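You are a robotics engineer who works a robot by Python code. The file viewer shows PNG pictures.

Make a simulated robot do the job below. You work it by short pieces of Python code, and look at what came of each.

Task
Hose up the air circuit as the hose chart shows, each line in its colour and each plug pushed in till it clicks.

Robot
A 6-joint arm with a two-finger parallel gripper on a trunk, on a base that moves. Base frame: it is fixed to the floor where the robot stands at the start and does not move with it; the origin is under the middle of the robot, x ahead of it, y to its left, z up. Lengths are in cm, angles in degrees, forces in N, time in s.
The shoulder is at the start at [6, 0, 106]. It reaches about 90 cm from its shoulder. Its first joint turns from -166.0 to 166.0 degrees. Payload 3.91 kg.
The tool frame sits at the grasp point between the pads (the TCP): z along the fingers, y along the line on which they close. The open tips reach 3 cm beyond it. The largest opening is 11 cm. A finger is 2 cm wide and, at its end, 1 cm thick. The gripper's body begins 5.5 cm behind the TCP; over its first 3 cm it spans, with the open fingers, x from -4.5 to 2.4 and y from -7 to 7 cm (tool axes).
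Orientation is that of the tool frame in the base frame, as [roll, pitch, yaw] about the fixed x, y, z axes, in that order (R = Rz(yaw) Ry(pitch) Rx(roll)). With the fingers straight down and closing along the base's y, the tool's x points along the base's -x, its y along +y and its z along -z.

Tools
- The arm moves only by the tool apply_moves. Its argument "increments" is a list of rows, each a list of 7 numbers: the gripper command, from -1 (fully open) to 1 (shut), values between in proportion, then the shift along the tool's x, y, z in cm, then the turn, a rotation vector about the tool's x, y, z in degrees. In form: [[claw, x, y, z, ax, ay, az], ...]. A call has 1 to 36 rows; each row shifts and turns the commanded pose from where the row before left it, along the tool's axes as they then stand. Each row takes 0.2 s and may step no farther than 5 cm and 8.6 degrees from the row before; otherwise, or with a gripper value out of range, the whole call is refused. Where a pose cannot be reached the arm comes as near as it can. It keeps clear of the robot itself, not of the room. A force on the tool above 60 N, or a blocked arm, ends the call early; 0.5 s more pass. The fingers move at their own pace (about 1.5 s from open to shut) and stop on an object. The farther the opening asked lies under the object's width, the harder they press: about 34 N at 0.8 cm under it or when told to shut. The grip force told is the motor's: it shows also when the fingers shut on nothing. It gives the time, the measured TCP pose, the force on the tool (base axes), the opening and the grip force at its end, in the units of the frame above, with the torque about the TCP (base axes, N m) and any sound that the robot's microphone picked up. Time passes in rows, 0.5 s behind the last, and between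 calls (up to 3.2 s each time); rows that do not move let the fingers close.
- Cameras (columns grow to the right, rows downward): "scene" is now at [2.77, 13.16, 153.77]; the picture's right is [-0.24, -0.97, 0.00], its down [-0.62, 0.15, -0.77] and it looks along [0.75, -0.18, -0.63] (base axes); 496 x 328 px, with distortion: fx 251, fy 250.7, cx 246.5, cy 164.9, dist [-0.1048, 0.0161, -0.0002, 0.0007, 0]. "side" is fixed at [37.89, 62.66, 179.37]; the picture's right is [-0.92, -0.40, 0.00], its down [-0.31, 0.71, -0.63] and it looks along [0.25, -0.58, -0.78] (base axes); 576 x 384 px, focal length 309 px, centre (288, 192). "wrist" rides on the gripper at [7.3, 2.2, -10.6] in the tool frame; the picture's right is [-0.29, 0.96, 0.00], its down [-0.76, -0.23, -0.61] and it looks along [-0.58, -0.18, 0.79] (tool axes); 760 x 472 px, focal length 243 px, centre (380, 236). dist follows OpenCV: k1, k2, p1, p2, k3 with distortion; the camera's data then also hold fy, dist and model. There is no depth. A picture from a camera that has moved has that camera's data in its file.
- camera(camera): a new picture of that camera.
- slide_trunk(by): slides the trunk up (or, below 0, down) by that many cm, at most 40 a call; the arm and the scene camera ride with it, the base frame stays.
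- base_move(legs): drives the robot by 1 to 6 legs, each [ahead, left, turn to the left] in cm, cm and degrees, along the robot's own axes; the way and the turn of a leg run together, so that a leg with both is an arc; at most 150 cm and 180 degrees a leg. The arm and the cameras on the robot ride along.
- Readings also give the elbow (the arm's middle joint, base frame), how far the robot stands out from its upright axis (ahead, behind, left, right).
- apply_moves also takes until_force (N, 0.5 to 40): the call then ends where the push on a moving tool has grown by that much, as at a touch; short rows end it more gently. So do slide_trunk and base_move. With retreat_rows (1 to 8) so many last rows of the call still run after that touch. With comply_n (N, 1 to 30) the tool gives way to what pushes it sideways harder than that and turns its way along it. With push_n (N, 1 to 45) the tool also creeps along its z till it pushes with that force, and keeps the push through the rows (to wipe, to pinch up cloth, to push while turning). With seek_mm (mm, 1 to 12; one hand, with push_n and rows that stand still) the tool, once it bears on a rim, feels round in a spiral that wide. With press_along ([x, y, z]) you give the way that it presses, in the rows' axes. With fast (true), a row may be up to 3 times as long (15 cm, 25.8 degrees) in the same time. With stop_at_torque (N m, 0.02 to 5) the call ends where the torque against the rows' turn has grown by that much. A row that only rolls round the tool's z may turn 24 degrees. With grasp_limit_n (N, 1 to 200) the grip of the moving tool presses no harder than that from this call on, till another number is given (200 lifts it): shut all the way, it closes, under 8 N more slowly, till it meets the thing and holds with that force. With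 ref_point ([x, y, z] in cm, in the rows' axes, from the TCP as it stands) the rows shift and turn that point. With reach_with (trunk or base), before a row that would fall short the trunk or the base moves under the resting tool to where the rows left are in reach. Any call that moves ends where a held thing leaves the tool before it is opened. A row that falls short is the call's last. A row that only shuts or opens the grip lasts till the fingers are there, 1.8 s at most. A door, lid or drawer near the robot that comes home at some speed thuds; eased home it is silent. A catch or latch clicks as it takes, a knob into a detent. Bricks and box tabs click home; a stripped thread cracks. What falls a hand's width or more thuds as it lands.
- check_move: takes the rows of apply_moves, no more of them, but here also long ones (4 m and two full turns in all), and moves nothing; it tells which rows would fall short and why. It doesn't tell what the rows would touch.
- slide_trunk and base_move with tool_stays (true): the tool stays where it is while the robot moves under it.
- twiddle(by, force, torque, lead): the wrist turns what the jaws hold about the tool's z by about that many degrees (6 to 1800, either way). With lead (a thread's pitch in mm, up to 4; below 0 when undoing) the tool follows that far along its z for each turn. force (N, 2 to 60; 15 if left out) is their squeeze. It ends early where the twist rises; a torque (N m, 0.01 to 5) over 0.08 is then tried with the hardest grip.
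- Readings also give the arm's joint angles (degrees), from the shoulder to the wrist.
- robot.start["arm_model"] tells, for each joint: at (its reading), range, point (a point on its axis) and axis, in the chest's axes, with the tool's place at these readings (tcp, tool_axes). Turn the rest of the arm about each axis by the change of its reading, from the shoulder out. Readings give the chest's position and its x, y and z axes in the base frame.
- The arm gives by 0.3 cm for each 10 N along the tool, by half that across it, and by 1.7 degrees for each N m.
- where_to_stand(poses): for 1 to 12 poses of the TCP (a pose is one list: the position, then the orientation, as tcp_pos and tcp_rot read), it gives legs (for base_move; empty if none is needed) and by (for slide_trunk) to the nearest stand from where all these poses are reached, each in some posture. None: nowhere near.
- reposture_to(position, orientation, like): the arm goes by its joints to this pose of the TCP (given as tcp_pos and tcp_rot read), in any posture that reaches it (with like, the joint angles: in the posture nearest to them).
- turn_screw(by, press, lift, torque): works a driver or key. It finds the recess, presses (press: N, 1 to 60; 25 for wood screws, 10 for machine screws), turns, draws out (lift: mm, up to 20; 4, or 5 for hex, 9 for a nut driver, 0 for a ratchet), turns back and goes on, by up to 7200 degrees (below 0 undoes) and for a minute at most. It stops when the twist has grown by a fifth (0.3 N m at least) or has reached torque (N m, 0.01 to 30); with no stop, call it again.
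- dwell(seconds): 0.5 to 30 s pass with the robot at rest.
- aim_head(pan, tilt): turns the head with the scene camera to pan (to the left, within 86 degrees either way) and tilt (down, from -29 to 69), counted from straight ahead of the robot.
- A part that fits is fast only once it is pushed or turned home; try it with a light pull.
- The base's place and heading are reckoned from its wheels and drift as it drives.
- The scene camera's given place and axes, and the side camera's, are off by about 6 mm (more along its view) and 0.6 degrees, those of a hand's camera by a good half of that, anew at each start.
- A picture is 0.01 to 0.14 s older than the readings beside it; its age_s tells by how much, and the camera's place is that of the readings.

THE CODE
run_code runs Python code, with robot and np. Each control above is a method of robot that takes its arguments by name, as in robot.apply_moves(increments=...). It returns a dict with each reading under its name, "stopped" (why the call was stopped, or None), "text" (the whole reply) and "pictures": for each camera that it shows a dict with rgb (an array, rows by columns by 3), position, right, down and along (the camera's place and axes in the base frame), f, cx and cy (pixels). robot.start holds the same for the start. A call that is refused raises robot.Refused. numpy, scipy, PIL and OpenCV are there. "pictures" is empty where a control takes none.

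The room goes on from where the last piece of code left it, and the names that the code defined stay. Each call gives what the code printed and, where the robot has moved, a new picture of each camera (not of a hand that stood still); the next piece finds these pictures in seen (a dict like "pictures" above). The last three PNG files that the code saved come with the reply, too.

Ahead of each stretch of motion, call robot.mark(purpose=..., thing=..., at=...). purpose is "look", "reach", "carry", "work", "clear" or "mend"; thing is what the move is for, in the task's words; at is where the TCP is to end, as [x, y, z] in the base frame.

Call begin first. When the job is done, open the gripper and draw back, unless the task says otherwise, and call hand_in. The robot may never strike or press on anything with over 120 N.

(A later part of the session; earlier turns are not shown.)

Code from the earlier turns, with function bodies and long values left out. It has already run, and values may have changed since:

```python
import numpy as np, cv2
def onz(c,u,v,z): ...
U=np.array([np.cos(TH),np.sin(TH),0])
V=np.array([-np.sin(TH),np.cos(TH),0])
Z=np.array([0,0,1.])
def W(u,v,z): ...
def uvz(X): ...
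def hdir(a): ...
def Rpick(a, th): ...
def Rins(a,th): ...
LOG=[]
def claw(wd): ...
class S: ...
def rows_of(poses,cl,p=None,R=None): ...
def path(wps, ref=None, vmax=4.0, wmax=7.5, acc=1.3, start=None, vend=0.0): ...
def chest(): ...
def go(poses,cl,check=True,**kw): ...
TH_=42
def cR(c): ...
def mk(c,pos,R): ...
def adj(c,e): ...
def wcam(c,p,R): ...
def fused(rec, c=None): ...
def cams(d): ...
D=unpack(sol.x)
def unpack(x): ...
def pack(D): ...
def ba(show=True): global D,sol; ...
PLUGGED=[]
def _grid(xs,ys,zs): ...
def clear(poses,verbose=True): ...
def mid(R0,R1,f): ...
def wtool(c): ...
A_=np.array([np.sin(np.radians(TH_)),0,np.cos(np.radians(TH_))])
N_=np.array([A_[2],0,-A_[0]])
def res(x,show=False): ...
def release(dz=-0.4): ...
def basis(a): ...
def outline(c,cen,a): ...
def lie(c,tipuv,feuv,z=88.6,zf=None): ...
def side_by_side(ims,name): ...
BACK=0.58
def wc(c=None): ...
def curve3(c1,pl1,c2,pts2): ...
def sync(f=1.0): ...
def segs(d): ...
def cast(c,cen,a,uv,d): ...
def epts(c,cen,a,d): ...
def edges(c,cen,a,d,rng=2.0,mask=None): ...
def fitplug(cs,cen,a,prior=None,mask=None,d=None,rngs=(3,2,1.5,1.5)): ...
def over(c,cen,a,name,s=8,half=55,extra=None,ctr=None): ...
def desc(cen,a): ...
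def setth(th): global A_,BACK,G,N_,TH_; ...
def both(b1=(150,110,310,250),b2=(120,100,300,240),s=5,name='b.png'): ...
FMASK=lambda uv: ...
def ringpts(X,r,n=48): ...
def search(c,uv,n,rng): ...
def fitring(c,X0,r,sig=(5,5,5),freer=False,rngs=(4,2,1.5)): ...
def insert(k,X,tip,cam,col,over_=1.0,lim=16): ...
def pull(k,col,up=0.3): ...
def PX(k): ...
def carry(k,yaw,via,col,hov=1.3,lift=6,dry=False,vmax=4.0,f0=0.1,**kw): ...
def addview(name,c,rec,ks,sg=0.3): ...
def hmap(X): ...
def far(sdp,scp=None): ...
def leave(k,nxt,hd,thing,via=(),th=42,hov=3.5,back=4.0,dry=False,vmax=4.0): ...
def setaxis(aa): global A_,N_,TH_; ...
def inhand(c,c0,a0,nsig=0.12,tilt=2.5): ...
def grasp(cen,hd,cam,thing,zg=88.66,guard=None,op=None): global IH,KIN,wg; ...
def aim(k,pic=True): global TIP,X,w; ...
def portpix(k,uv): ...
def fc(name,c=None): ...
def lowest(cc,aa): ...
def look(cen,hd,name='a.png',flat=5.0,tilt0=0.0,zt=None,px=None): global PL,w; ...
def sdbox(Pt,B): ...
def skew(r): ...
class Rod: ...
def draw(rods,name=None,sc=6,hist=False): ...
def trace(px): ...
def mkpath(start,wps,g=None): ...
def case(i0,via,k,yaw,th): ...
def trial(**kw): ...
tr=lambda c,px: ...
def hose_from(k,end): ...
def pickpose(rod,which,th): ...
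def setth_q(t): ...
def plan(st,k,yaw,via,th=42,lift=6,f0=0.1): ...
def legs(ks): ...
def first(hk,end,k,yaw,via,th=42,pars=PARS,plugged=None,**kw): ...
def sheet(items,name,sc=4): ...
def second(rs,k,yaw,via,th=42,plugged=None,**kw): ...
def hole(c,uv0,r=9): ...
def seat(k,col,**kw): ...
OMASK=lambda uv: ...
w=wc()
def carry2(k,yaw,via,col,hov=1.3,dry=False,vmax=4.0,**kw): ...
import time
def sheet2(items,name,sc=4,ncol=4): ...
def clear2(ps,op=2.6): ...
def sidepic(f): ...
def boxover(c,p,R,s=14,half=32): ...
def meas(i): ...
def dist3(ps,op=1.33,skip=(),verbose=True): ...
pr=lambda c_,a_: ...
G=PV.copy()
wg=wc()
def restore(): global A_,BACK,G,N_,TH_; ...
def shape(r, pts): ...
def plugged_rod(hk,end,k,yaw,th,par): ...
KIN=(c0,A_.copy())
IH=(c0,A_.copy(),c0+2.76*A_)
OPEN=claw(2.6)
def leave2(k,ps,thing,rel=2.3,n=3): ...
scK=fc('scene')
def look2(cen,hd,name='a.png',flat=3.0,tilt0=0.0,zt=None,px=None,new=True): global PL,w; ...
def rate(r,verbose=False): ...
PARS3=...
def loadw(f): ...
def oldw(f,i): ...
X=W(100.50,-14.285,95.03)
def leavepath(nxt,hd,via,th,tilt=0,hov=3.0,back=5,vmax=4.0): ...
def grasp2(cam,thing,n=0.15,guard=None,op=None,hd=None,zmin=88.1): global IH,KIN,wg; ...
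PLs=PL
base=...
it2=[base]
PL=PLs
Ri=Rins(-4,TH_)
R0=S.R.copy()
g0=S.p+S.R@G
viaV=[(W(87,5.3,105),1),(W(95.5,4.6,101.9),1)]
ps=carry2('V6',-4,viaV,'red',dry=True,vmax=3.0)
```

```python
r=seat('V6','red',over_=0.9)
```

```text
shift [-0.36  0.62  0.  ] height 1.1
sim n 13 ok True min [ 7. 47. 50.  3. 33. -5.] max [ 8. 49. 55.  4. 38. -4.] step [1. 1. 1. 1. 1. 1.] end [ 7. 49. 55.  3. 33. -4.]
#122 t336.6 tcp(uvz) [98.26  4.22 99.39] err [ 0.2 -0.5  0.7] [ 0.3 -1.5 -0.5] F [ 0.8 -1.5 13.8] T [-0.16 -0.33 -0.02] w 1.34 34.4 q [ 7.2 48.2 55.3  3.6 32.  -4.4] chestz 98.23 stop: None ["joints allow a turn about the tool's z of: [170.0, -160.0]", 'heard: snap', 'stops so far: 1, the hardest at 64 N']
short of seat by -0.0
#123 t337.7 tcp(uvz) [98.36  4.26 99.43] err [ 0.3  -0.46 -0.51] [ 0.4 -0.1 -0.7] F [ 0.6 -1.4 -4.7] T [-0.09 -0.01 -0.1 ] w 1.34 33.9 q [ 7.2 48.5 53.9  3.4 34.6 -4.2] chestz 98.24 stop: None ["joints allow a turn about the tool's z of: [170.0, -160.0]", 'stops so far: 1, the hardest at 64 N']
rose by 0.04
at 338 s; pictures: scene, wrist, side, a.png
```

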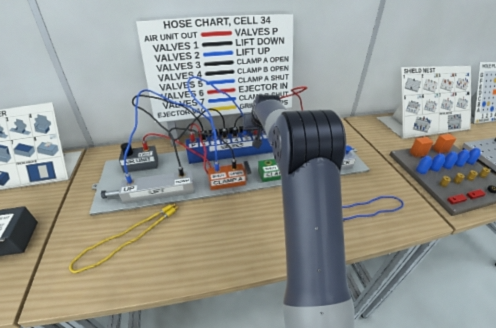

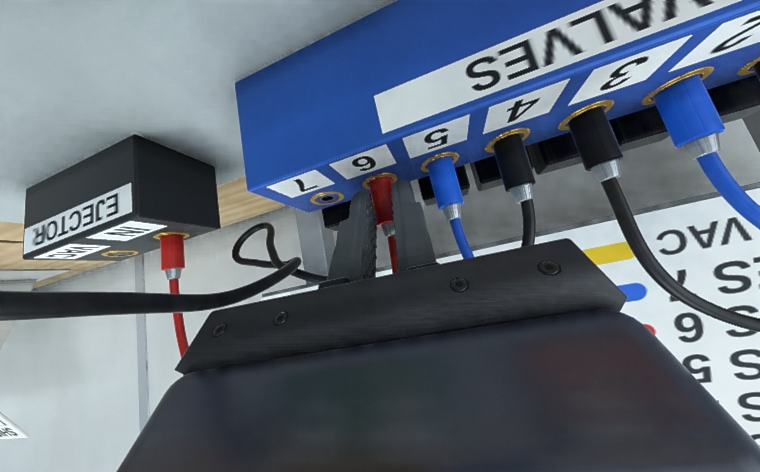

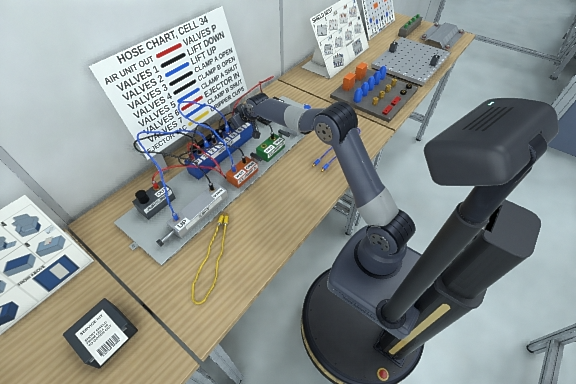

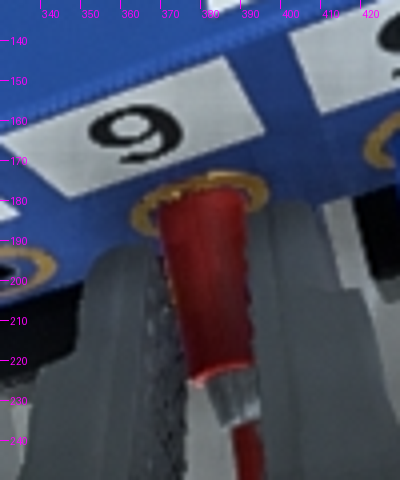

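```python
SAVE=(TH_,G.copy(),A_.copy(),N_.copy(),BACK);LEFT=['b3']
_legs=legs
def legs(ks):
    B=_legs([k for k in ks if k!='BO']);return np.vstack([B,[(84.7,86.1,-2.9,-1.5,80,102),(85.5,99,-2.1,-1.3,102.6,103.6),(100.5,101.5,-10,11,103.6,104.4)]])
t0=time.time();items=[]
cases=[('a','BS',-38,[((68,-4,101),.5),((77,3,104),.95)]),('a','BS',-10,[((68,-4,101),.5),((77,3,104),.95)]),('b','BS',-45,[((65,-4,101),.5),((77,3,104),.95)]),
       ('a','V7',-15,[((68,-3,102),.5),((77,4,106),1),((87,4,104.5),1),((95.5,1.6,101.9),1)])]
for end,k,yaw,via in cases:
    rs=first('b3',end,k,yaw,via,pars=PARS3[:3]);items.append(rs);print('   min theta',[rate(r) for r in rs])
it2=[]
for j in(0,1,2):
    it2.append(second(items[j],'V7',-22,lambda p:[((p[0]+1,p[1]+1,105),.6),((76,9,109),1),((87,6.5,105),1),((95.8,2.2,101.9),1)]))
it2.append(second(items[3],'BS',-15,lambda p:[((p[0]-2,p[1],103),.6),((76,4,104),1)]))
sheet2(items+it2,'a.png');restore();print(time.time()-t0)
```

```text
b3 a BS -38 [[61.2, -1.8, 89.0, 151.6, 6.8], [62.3, -0.9, 88.9, 148.9, 6.4], [62.5, -2.0, 89.0, 150.4, 11.1]] min u 57.8
   min theta [38, 38, 38]
b3 a BS -10 [[61.8, -2.9, 89.0, 154.0, 8.8], [64.1, -1.8, 89.0, 151.0, 11.0], [63.1, -2.9, 89.0, 153.1, 11.2]] min u 57.7
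   min theta [38, 38, 38]
b3 b BS -45 [[72.4, -0.4, 89.0, 152.4, 10.2], [72.7, 1.7, 88.9, 143.1, 5.6], [74.3, -1.8, 89.2, 153.0, 16.6]] min u 61.0
   min theta [58, 58, 50]
b3 a V7 -15 [[74.6, -1.6, 88.9, 147.3, 5.3], [76.0, -0.4, 89.0, 139.3, 7.8], [76.9, -1.3, 89.1, 139.9, 15.5]] min u 57.4
   min theta [66, 62, 58]
 then V7 -22 fmax [np.float64(0.4), np.float64(0.3), np.float64(0.5)] apex [[91.0, 7.0, 123.0], [93.0, 10.0, 121.0], [91.0, 5.0, 123.0]]
 then V7 -22 fmax [np.float64(0.4), np.float64(0.3), np.float64(0.5)] apex [[91.0, 5.0, 123.0], [92.0, 8.0, 122.0], [91.0, 4.0, 123.0]]
 then V7 -22 fmax [np.float64(3.2), np.float64(4.0), np.float64(10.1)] apex [[80.0, -6.0, 94.0], [79.0, -4.0, 95.0], [89.0, -1.0, 123.0]]
 then BS -15 fmax [np.float64(3.8), np.float64(2.8), np.float64(4.4)] apex [[84.0, -12.0, 90.0], [82.0, -12.0, 90.0], [84.0, -12.0, 90.0]]
62.69459128379822
at 338 s; pictures: a.png
```

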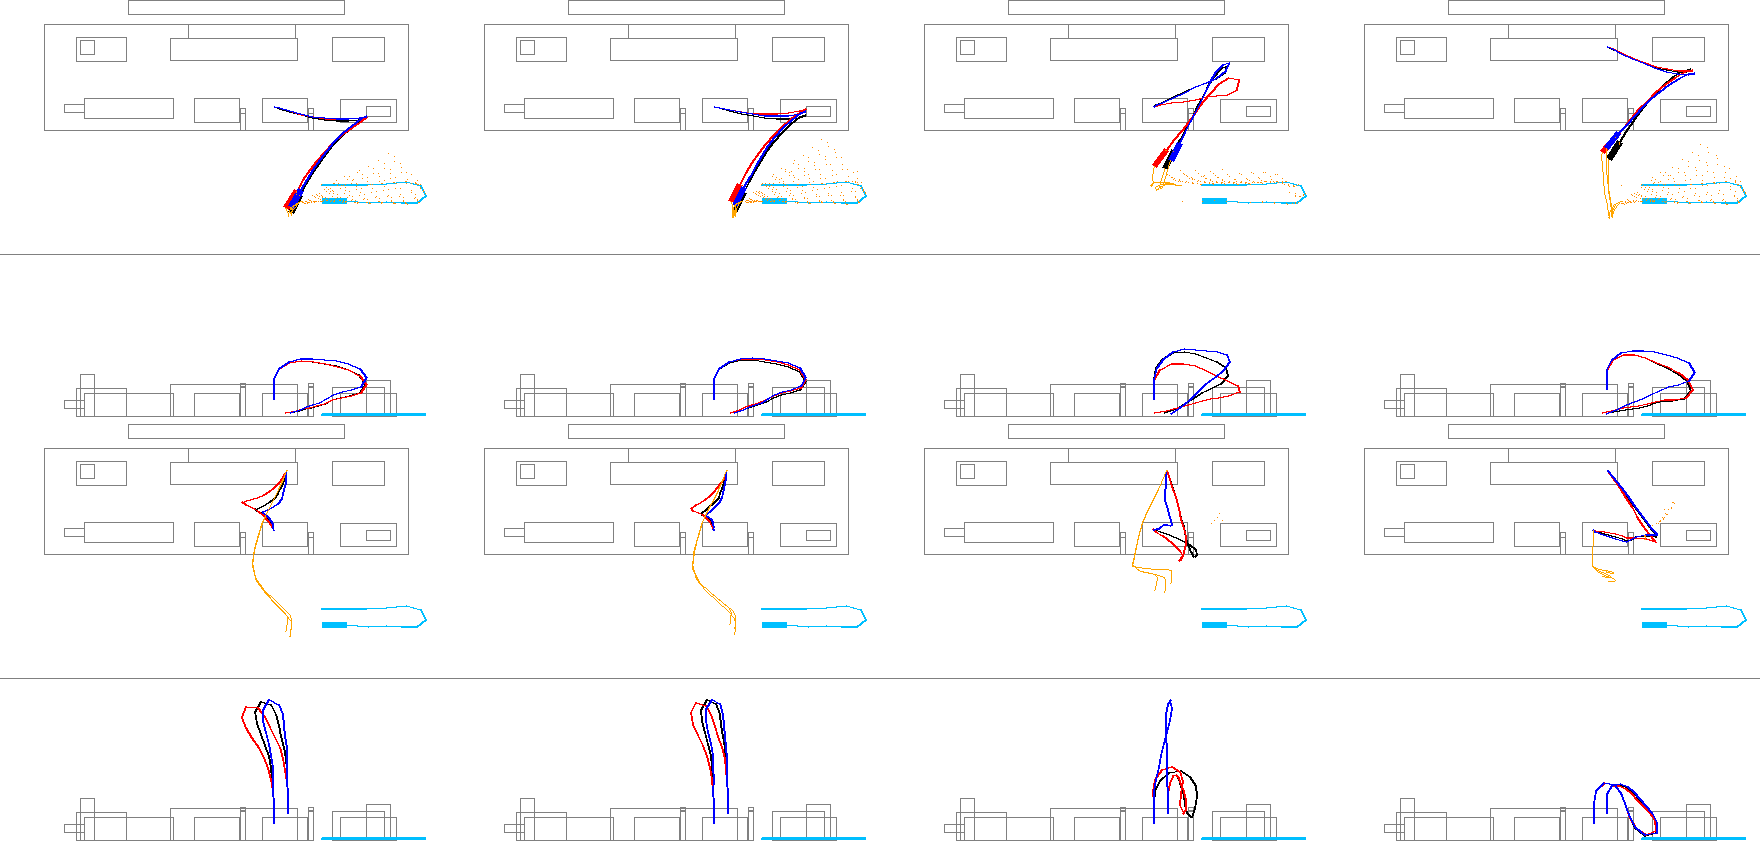

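```python
p=D['plug']['b3a'];nx=W(p[0],p[1],88.78);hd=p[2]
ps=leavepath(nx,hd,[(W(87,5.5,107),0.0),(W(75.5,4,105.5),0.3),(W(67.5,-3,98),0.85)],42,back=6)
r=leave2('V6',ps,"blue hose (VALVES 7 line), first plug",rel=2.3)
cen,hd=look2(nx,hd,flat=0.5)
both((170,40,350,200),(160,50,360,210))
sdR=fc('side');scR=fc('scene')
```

```text
G [-0.62  0.    2.58] BACK 0.57
body/fingers/cam (dist,pose,box) [(7.25, 21, 0), (3.16, 21, 0), (9.47, 0, 7)]
sim n 24 ok True min [ 7. 15. 54.  3. 35. -5.] max [43. 48. 84. 34. 97. 42.] step [3. 6. 7. 2. 5. 4.] end [43. 45. 73. 34. 97. 42.]
every row is in reach
#124 t338.7 tcp(uvz) [98.34  4.28 99.41] err [ 0.27 -0.44 -0.18] [ 0.3 -0.5 -0.5] F [ 0.6 -0.8  0.6] T [ 0.02 -0.03  0.03] w 2.23 0.1 q [ 7.2 48.4 54.2  3.3 34.  -4.2] chestz 98.26 stop: None ["joints allow a turn about the tool's z of: [170.0, -160.0]", 'stops so far: 1, the hardest at 64 N']
sim n 24 ok True min [ 7. 15. 54.  3. 34. -5.] max [43. 48. 84. 34. 97. 42.] step [3. 6. 7. 2. 5. 4.] end [43. 45. 73. 34. 97. 42.]
#125 t344.5 tcp(uvz) [65.52 -8.26 93.57] err [-0.22 -0.2  -0.4 ] [ 0.5 -0.5 -0.3] F [-0.1 -0.8 -0.8] T [0.01 0.03 0.01] w 2.56 0.1 q [43.5 45.9 72.6 34.4 96.9 41. ] chestz 98.31 stop: None ["joints allow a turn about the tool's z of: [130.0, -210.0]", 'stops so far: 1, the hardest at 64 N']
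centre [65.78 -6.03 88.8 ] heading 89.4 tilt(tip down) -0.2 rms 0.38 n 79
Traceback (most recent call last):
  File "code167", line 6, in <module>
    sdR=fc('side');scR=fc('scene')
                       ~~^^^^^^^^^
  File "code69", line 5, in fc
    cc=dict(cams(D)['sc1']); cc['rgb']=c['rgb']; return cc
            ~~~~^^^
  File "code14", line 49, in cams
    for k,(ty,c,pre) in views.items():
          ^^^^^^^^^^
ValueError: too many values to unpack (expected 3)
at 345 s; pictures: scene, wrist, side, a.png, b.png
```

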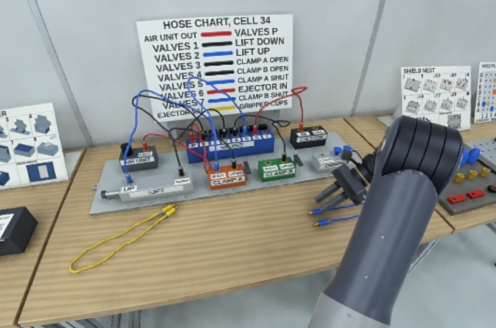

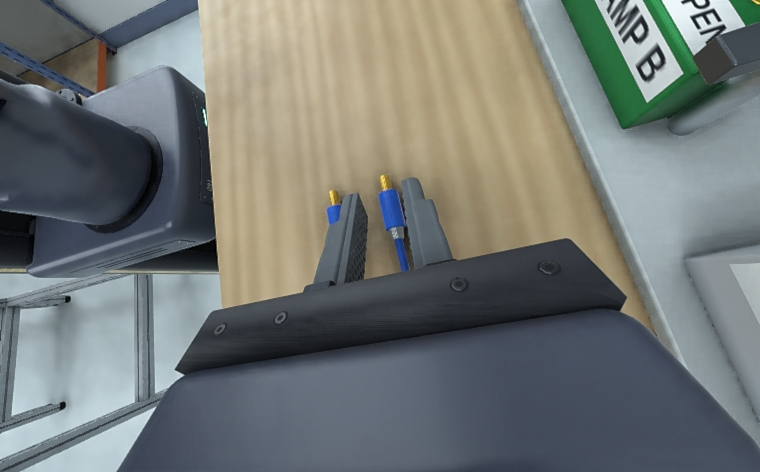

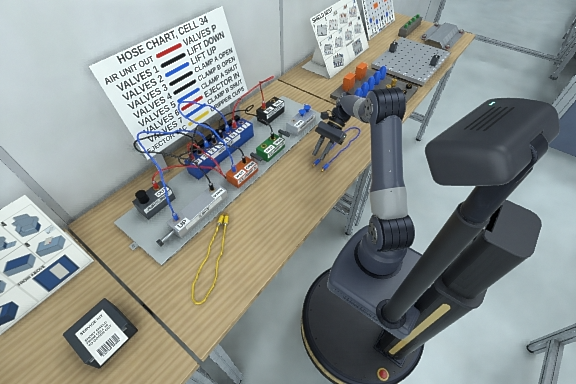

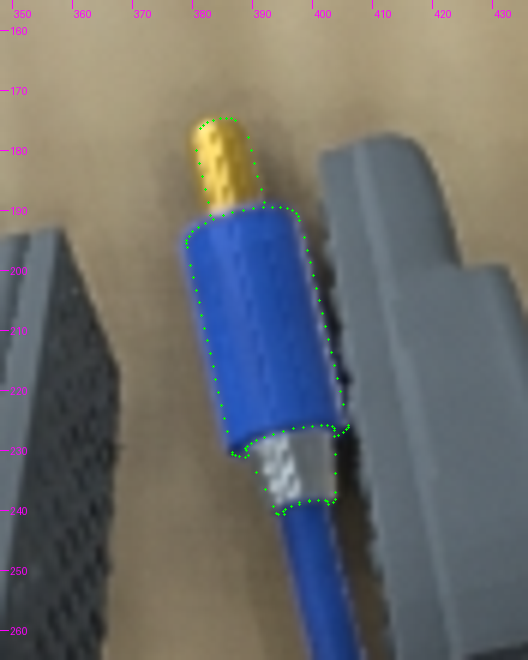

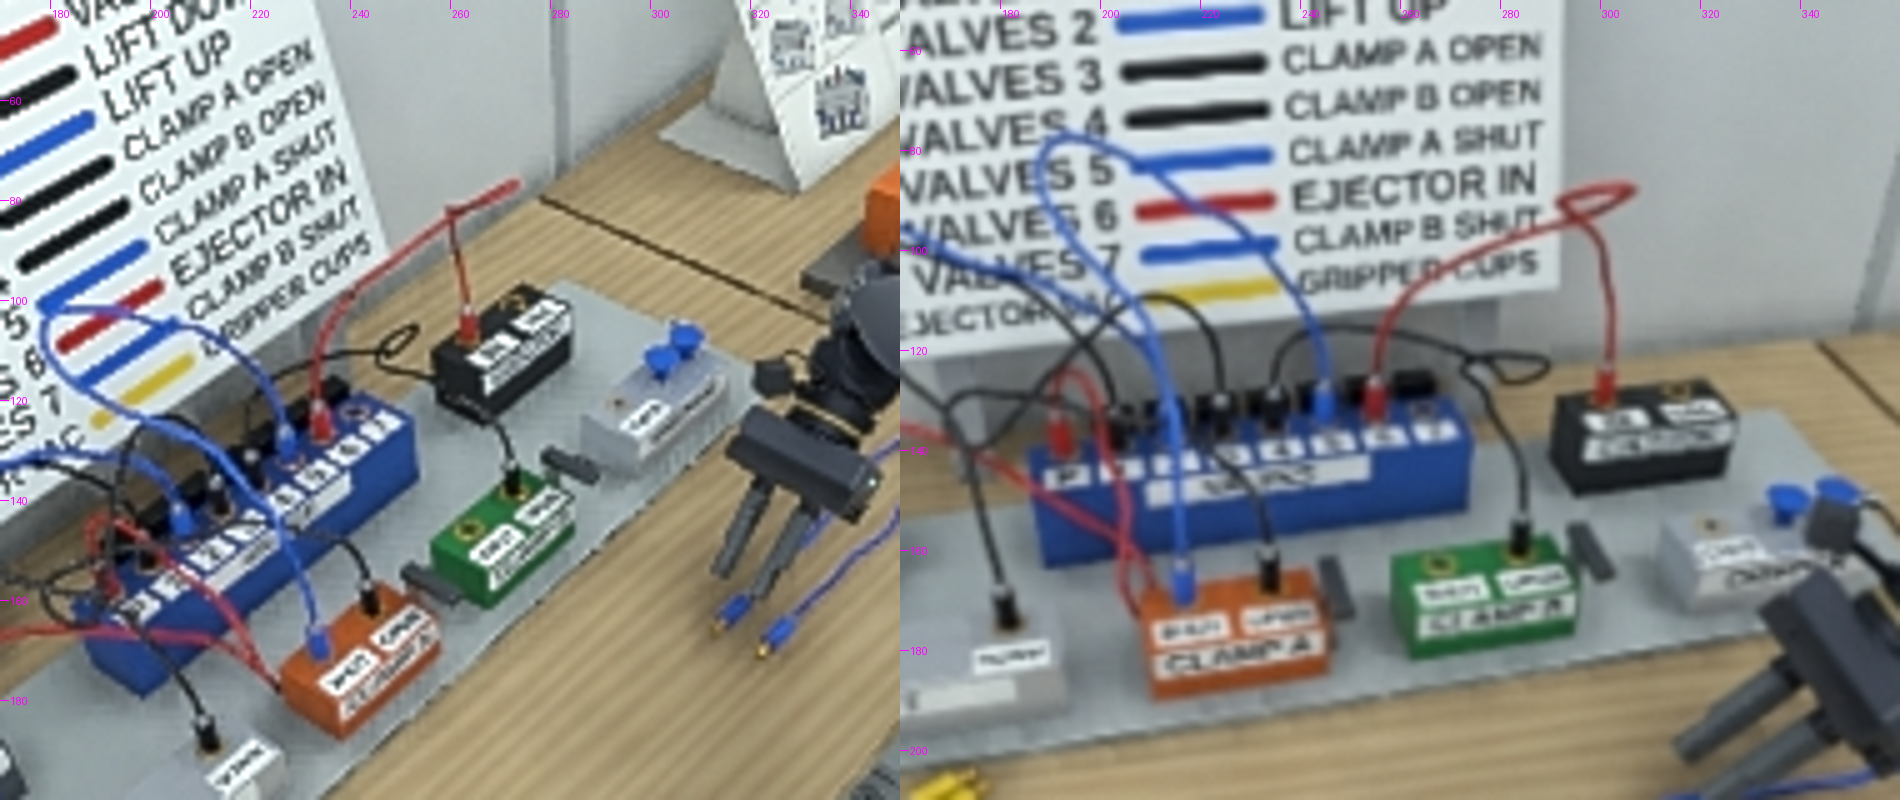

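```python
def fc(name,c=None):
    c=seen[name] if c is None else c
    if name=='side': return adj(c,D['side']+D['pn']['sd'])
    cc=dict(scK); cc['rgb']=c['rgb']; return cc
sdR=fc('side');scR=fc('scene')
r=grasp2(w,"blue hose (VALVES 7 line), first plug",n=0.12)
viaBS=[(W(68,-4,101),.5),(W(77,3,104),.95)]
ps=carry('BS',-38,viaBS,'blue',dry=True,vmax=3.0);dist3(ps[2:]);print(len(ps))
print(robot.check_move(increments=rows_of(ps,1.0))['text'])
```

```text
body/fingers/cam (dist,pose,box) [(4.1, 0, 0), (0.05, 0, 0), (12.12, 0, 9)]
sim n 6 ok True min [43. 46. 73. 34. 95. 40.] max [44. 48. 73. 34. 97. 42.] step [1. 1. 0. 0. 1. 1.] end [43. 48. 73. 34. 95. 40.]
#126 t346.2 tcp(uvz) [65.85 -8.02 90.67] err [-0.01 -0.11 -0.54] [ 0.7  0.  -0.4] F [ 0.  -0.2  0.5] T [ 0.   -0.02  0.  ] w 1.37 33.8 q [42.9 48.8 72.8 34.1 94.7 39.6] chestz 98.31 stop: None ['mean force: [0.27, -0.11, 0.34]', "joints allow a turn about the tool's z of: [130.0, -210.0]", 'stops so far: 1, the hardest at 64 N']
G [65.87 -6.49 88.53]
by kinematics: s 0.46 n 0.27 angle 41.6
in hand: centre s 0.47 n 0.20 | tip s 3.23 n 0.20 y 0.08 | angle 41.5 yaw 1.5 rms 0.41
clear [('body', 6.3, 17), ('cam', 12.8, 17), ('fing', 3.1, 17)]
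sim n 20 ok True min [ -1.  12.  73. -41.  40.  35.] max [43. 49. 92. 34. 96. 65.] step [5. 4. 3. 9. 5. 5.] end [ -1.  31.  82. -41.  40.  65.]
body/fingers/cam (dist,pose,box) [(5.39, 17, 24), (3.14, 17, 5), (6.77, 17, 7)]
20
every row is in reach
at 346 s; pictures: scene, wrist, side, a.png
```

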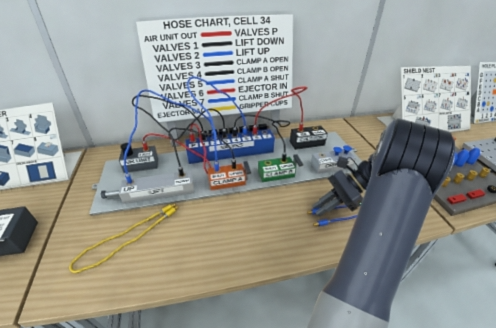

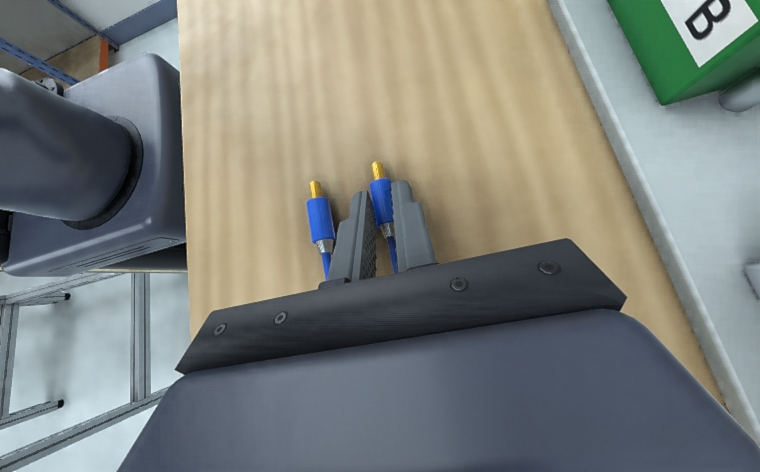

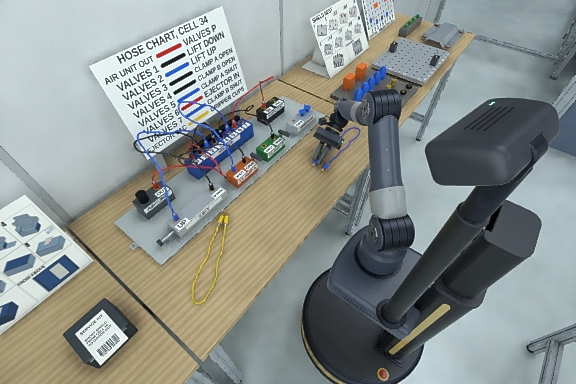

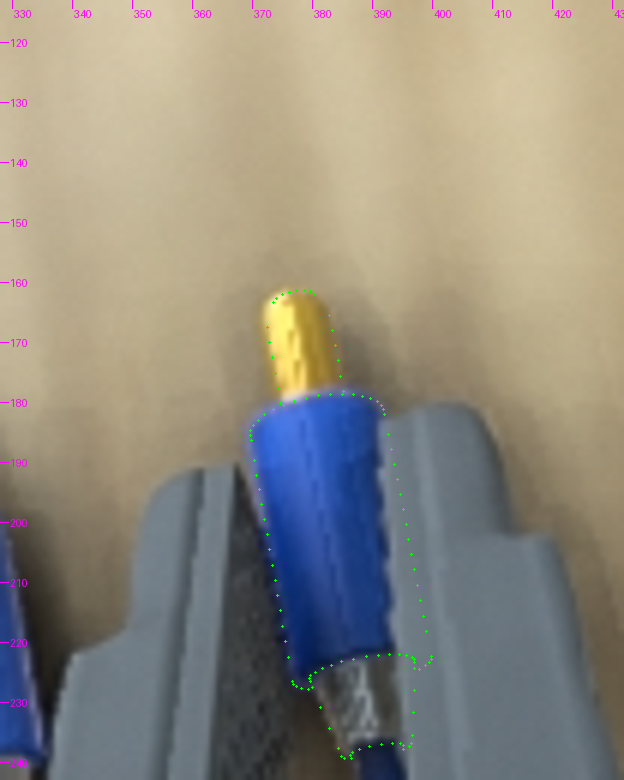

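```python
KIN=(KIN[0]-0.07*N_,KIN[1])
r=carry('BS',-38,viaBS,'blue',vmax=3.0)
both((220,80,390,240),(220,110,420,270))
```

```text
clear [('body', 6.3, 17), ('cam', 12.8, 17), ('fing', 3.1, 17)]
sim n 20 ok True min [ -1.  12.  73. -41.  40.  35.] max [43. 49. 92. 34. 96. 65.] step [5. 4. 3. 9. 5. 5.] end [ -1.  31.  82. -41.  40.  65.]
sim n 20 ok True min [ -1.  12.  73. -41.  40.  35.] max [43. 49. 92. 34. 96. 65.] step [5. 4. 3. 9. 5. 5.] end [ -1.  31.  82. -41.  40.  65.]
#127 t351.3 tcp(uvz) [83.75  4.37 99.41] err [-0.1  -0.25 -0.21] [ 0.7 -0.1 -0.5] F [ 1.   0.9 -0.5] T [0.05 0.   0.02] w 1.37 34.2 q [ -0.4  31.3  82.  -40.1  39.6  64.9] chestz 98.28 stop: None ["joints allow a turn about the tool's z of: [100.0, -230.0]", 'stops so far: 1, the hardest at 64 N']
in hand: centre s 0.47 n 0.22 | tip s 3.23 n 0.12 y 0.06 | angle 39.4 yaw 1.5 rms 0.43
port [85.46  3.26 93.61] vs map [-0.   -0.21  0.04] r 1.169 n 48 tip [85.54  3.22 94.77] G [85.63  3.02 98.  ]
at 351 s; pictures: scene, wrist, side, a.png, b.png
```

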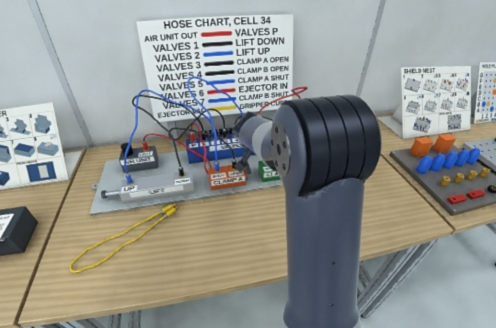

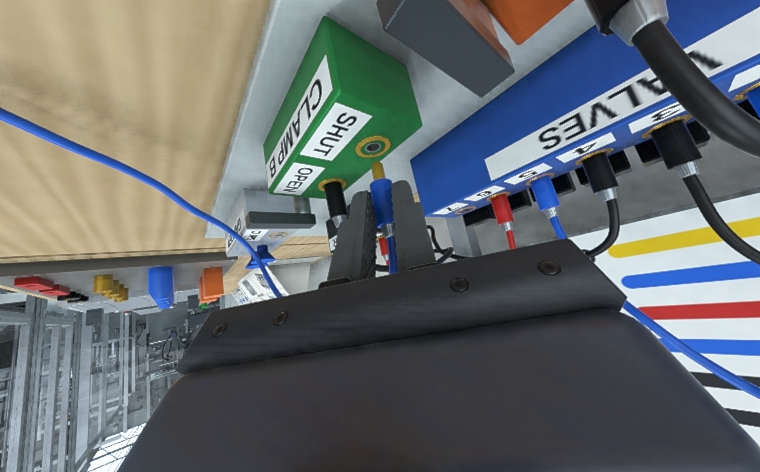

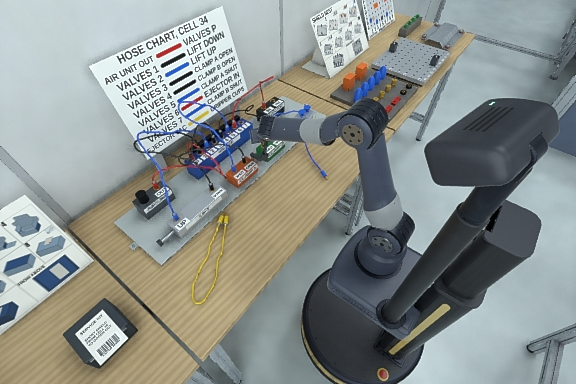

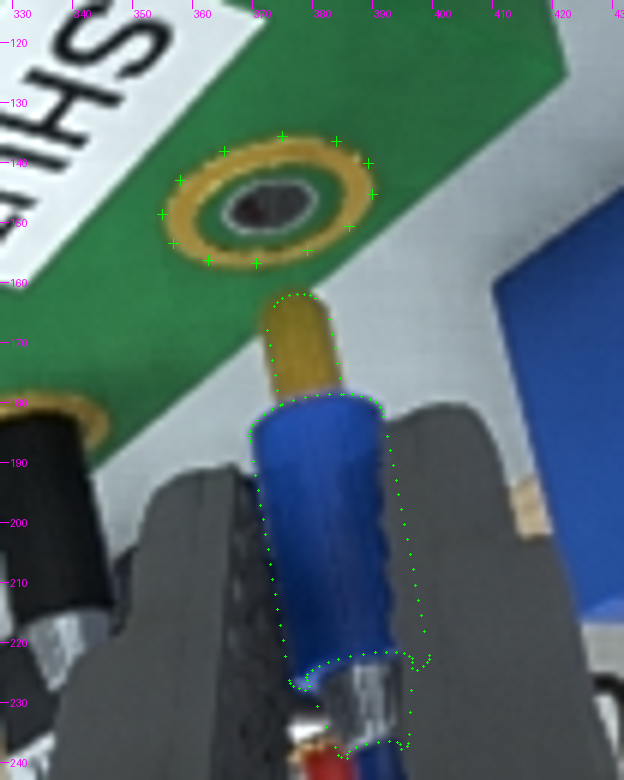

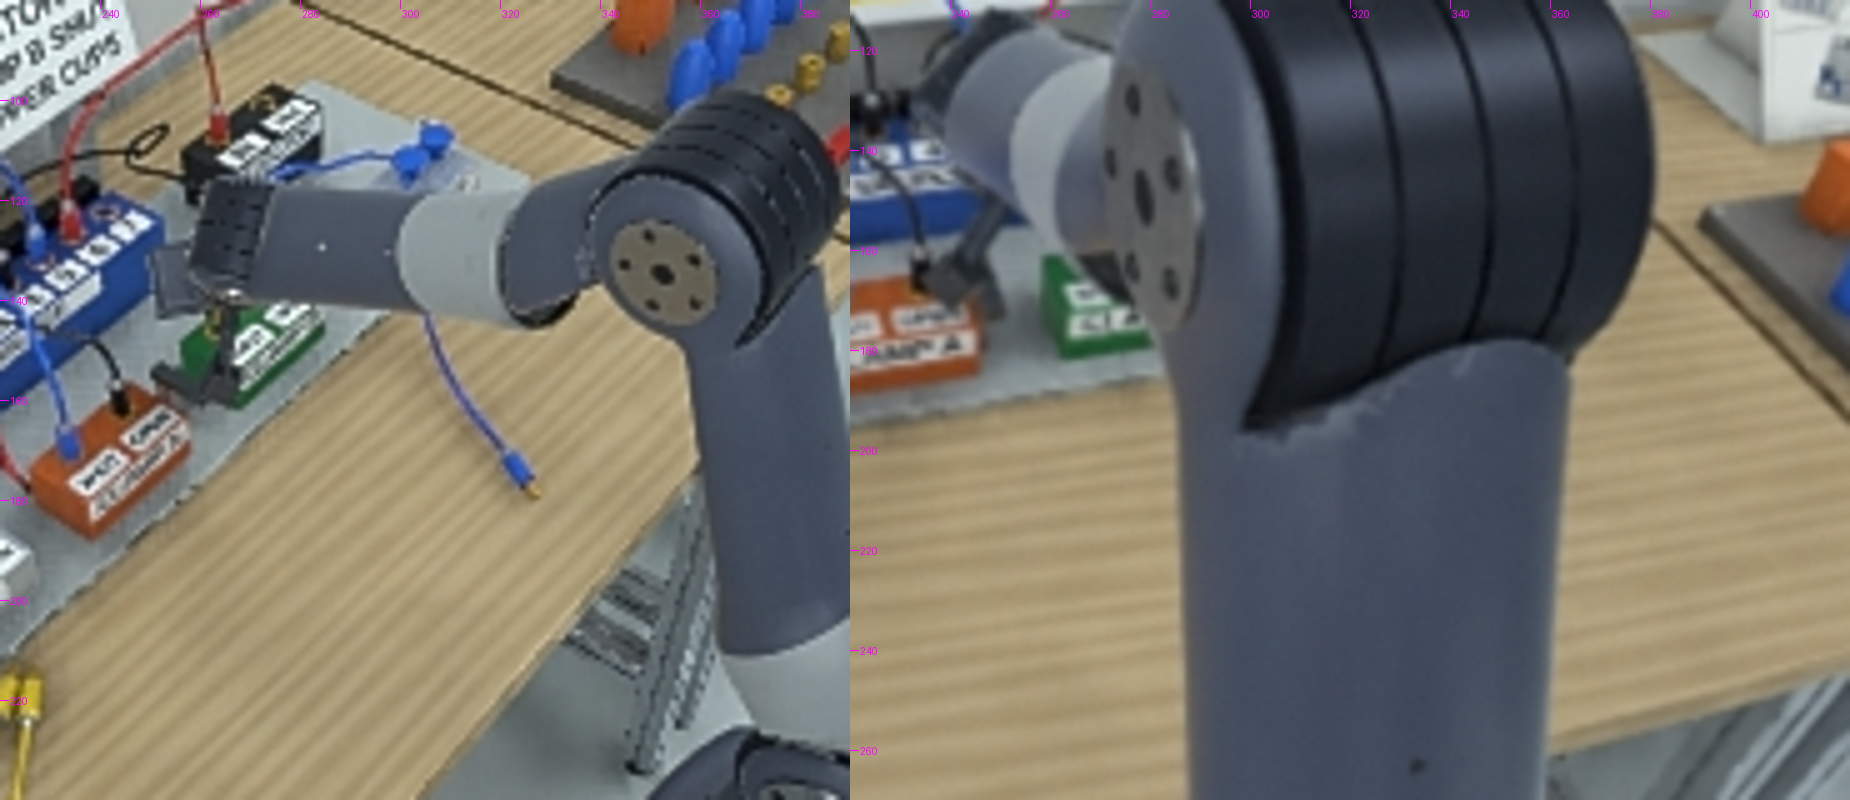

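```python
X=X-0.03*hdir(-46)
r=seat('BS','blue',over_=0.75)
both((290,130,360,200),(300,170,370,240),s=11)
```

```text
shift [-0.23  0.16  0.  ] height 1.16
sim n 12 ok True min [ -1.  31.  82. -45.  36.  65.] max [ -0.  33.  85. -40.  40.  71.] step [0. 0. 1. 1. 0. 1.] end [ -1.  33.  85. -45.  36.  71.]
#128 t354.5 tcp(uvz) [83.72  4.64 96.9 ] err [0. 0. 0.] [0. 0. 0.] F [-1.1  2.   1.9] T [ 0.07 -0.02  0.02] w 1.37 34.1 q [ -0.6  32.8  84.6 -44.3  36.1  69.9] chestz 98.27 stop: stopped in row 12: the force on the tool changed by as much as was asked; the commanded pose now lies on the row's line, as far along as the tool got ["joints allow a turn about the tool's z of: [100.0, -240.0]", 'heard: snap', 'stops so far: 1, the hardest at 64 N', "stopped in row 12: the force on the tool changed by as much as was asked; the commanded pose now lies on the row's line, as far along as the tool got"]
short of seat by -0.07
at 354 s; pictures: scene, wrist, side, a.png, b.png
```

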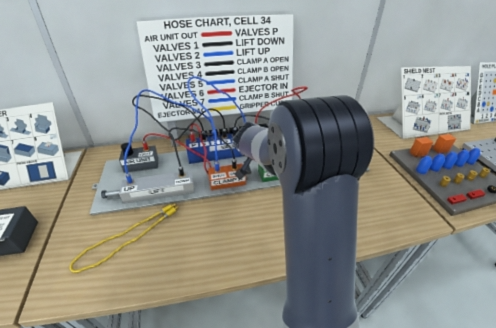

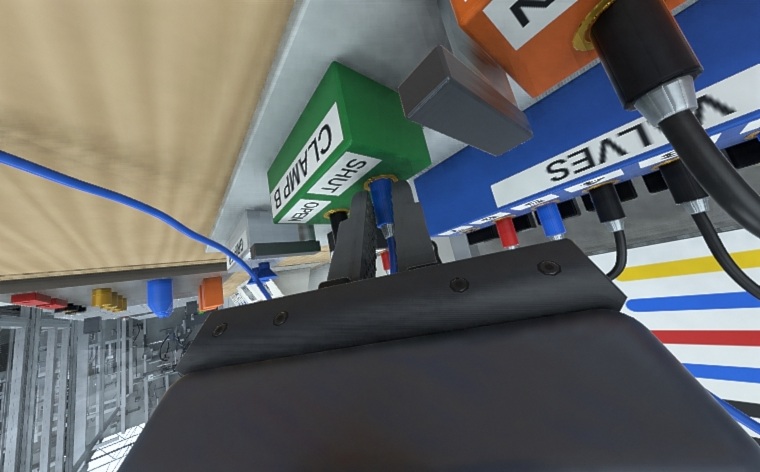

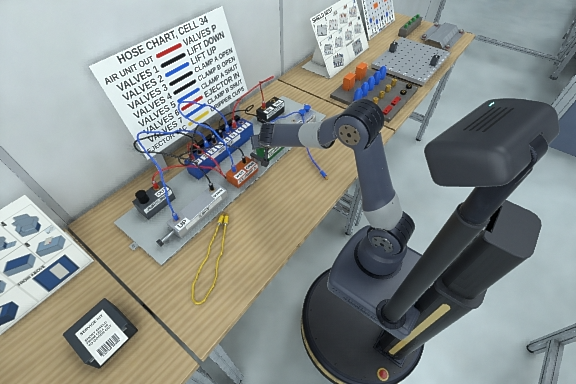

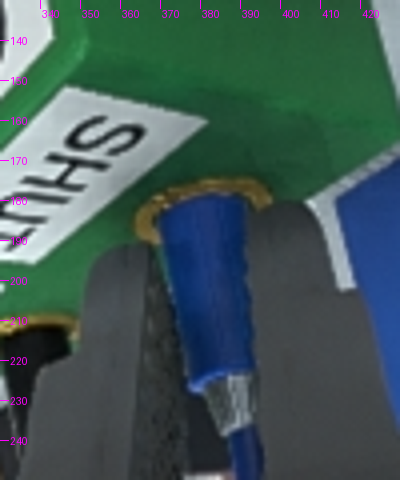

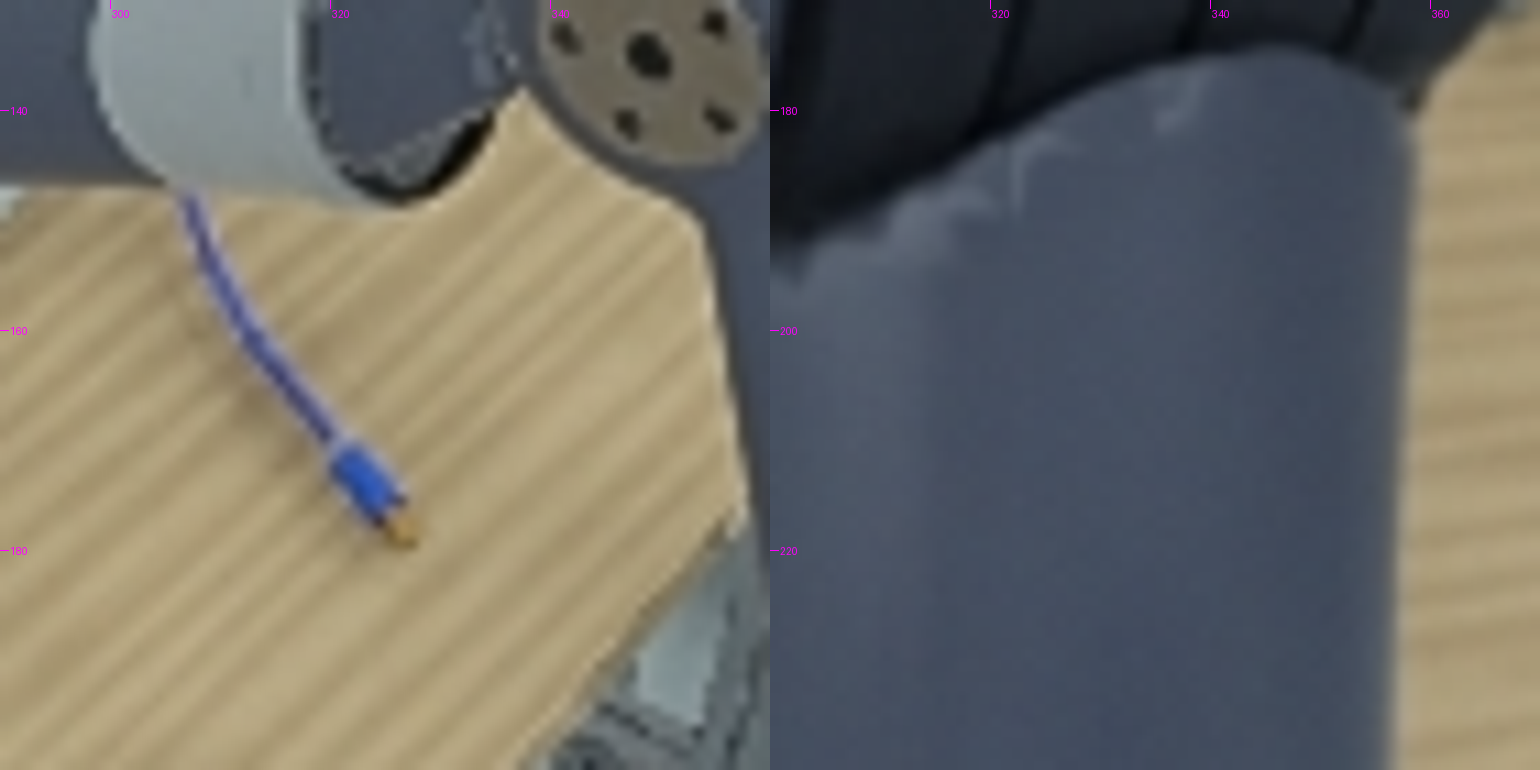

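```python
sync();S.seat=S.p+Z*0.08
r=pull('BS','blue',up=0.42);print(r['text'][:260])
PLUGGED.append('BS');print(PLUGGED)
```

```text
#129 t355.4 tcp(uvz) [83.74  4.63 96.92] err [-0.03  0.03 -0.61] [0.2 0.3 0. ] F [ 2.8  1.8 -7.3] T [0.24 0.03 0.03] w 1.37 33.8 q [ -0.5  32.7  84.5 -43.5  36.3  69. ] chestz 98.2 stop: None ["joints allow a turn about the tool's z of: [100.0, -240.0]", 'stops so far: 1, the hardest at 64 N']
rose by 0.02
clock: 355.4
tcp_pos: [82.43, -15.48, 96.92]
tcp_rot: [179.0, 41.4, 127.3]
wrist_force: [3.2, 1.1, -7.3]
torque: [0.24, -0.03, 0.03]
gripper_width: 1.37
gripper_force: 33.8
joint angles: [-0.5, 32.7, 0.0, 84.5, -43.5, 36.3, 69.0]
elbow: [45.76, 1.32, 130.4]
jo
['P', 'OUT', 'DOWN', 'V1', 'UP', 'V2', 'AO', 'V3', 'BO', 'V4', 'AS', 'V5', 'IN', 'V6', 'BS']
at 356 s; pictures: scene, wrist, side
```

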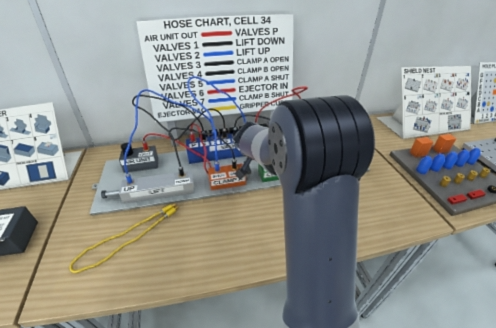

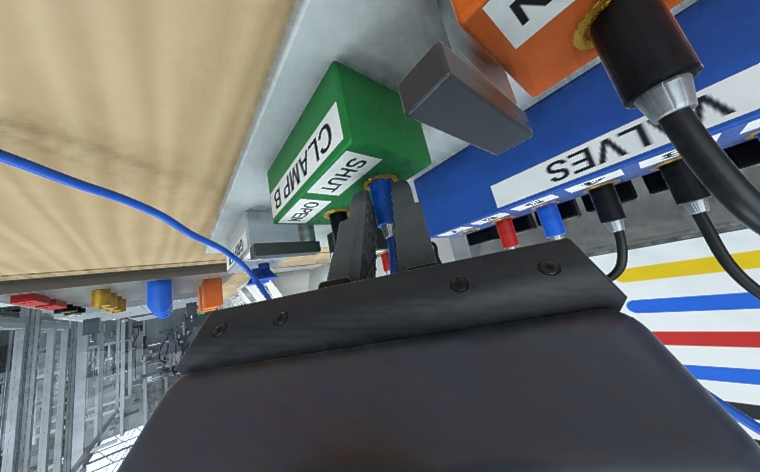

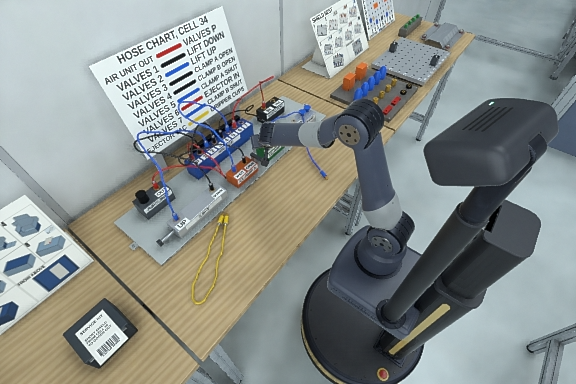

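```python
sd=fc('side');A=onz(sd,327.3,179.6,88.65);B=onz(sd,320.3,170,88.95);a=(A-B)/np.linalg.norm(A-B);nx=(A+B)/2-0.27*a;print(desc(nx,a),np.linalg.norm(A-B))
hd=float(np.degrees(np.arctan2(a@V,a@U)))
ps=leavepath(nx,hd,[(W(77,7,100),0.1),(W(66,3,97.5),0.6)],43,tilt=2,back=4)
r=leave2('BS',ps,"blue hose (VALVES 7 line), second plug",rel=2.4)
cen,hd=look2(nx,hd,flat=4,tilt0=3)
both((220,80,390,240),(220,110,420,270))
```

```text
centre [59.99 -2.01 88.82] heading 154.3 tilt(tip down) 3.2 5.335235859860273
G [-0.62  0.    2.59] BACK 0.57
body/fingers/cam (dist,pose,box) [(7.29, 14, 9), (2.97, 1, 7), (10.94, 0, 7)]
sim n 17 ok True min [ -4.  16.  72. -44.  36.   1.] max [ 24.  44.  92.   3. 108.  69.] step [3. 5. 3. 9. 6. 9.] end [ 24.  44.  72.   1. 108.   1.]
every row is in reach
#130 t356.0 tcp(uvz) [83.65  4.46 97.02] err [-0.12 -0.14 -0.09] [-0.   0.6  0. ] F [-0.6 -0.4  0.7] T [ 0.04 -0.03  0.  ] w 2.46 0.0 q [ -0.4  32.8  84.5 -43.6  36.4  68.9] chestz 98.31 stop: None ["joints allow a turn about the tool's z of: [100.0, -240.0]", 'stops so far: 1, the hardest at 64 N']
sim n 17 ok True min [ -4.  17.  72. -44.  36.   2.] max [ 24.  45.  92.   3. 108.  69.] step [3. 5. 3. 9. 6. 9.] end [ 24.  45.  72.   1. 108.   2.]
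#131 t359.8 tcp(uvz) [61.68 -2.72 94.03] err [-0.08  0.15 -0.05] [ 0.3  0.5 -0.1] F [ 0.3 -0.3 -0.3] T [-0.    0.02  0.01] w 2.56 0.1 q [ 24.4  44.7  72.    1.2 108.8   1.5] chestz 98.3 stop: None ["joints allow a turn about the tool's z of: [170.0, -170.0]", 'stops so far: 1, the hardest at 64 N']
centre [60.07 -2.09 88.87] heading 155.9 tilt(tip down) 3.7 rms 0.52 n 84
at 360 s; pictures: scene, wrist, side, a.png, b.png
```

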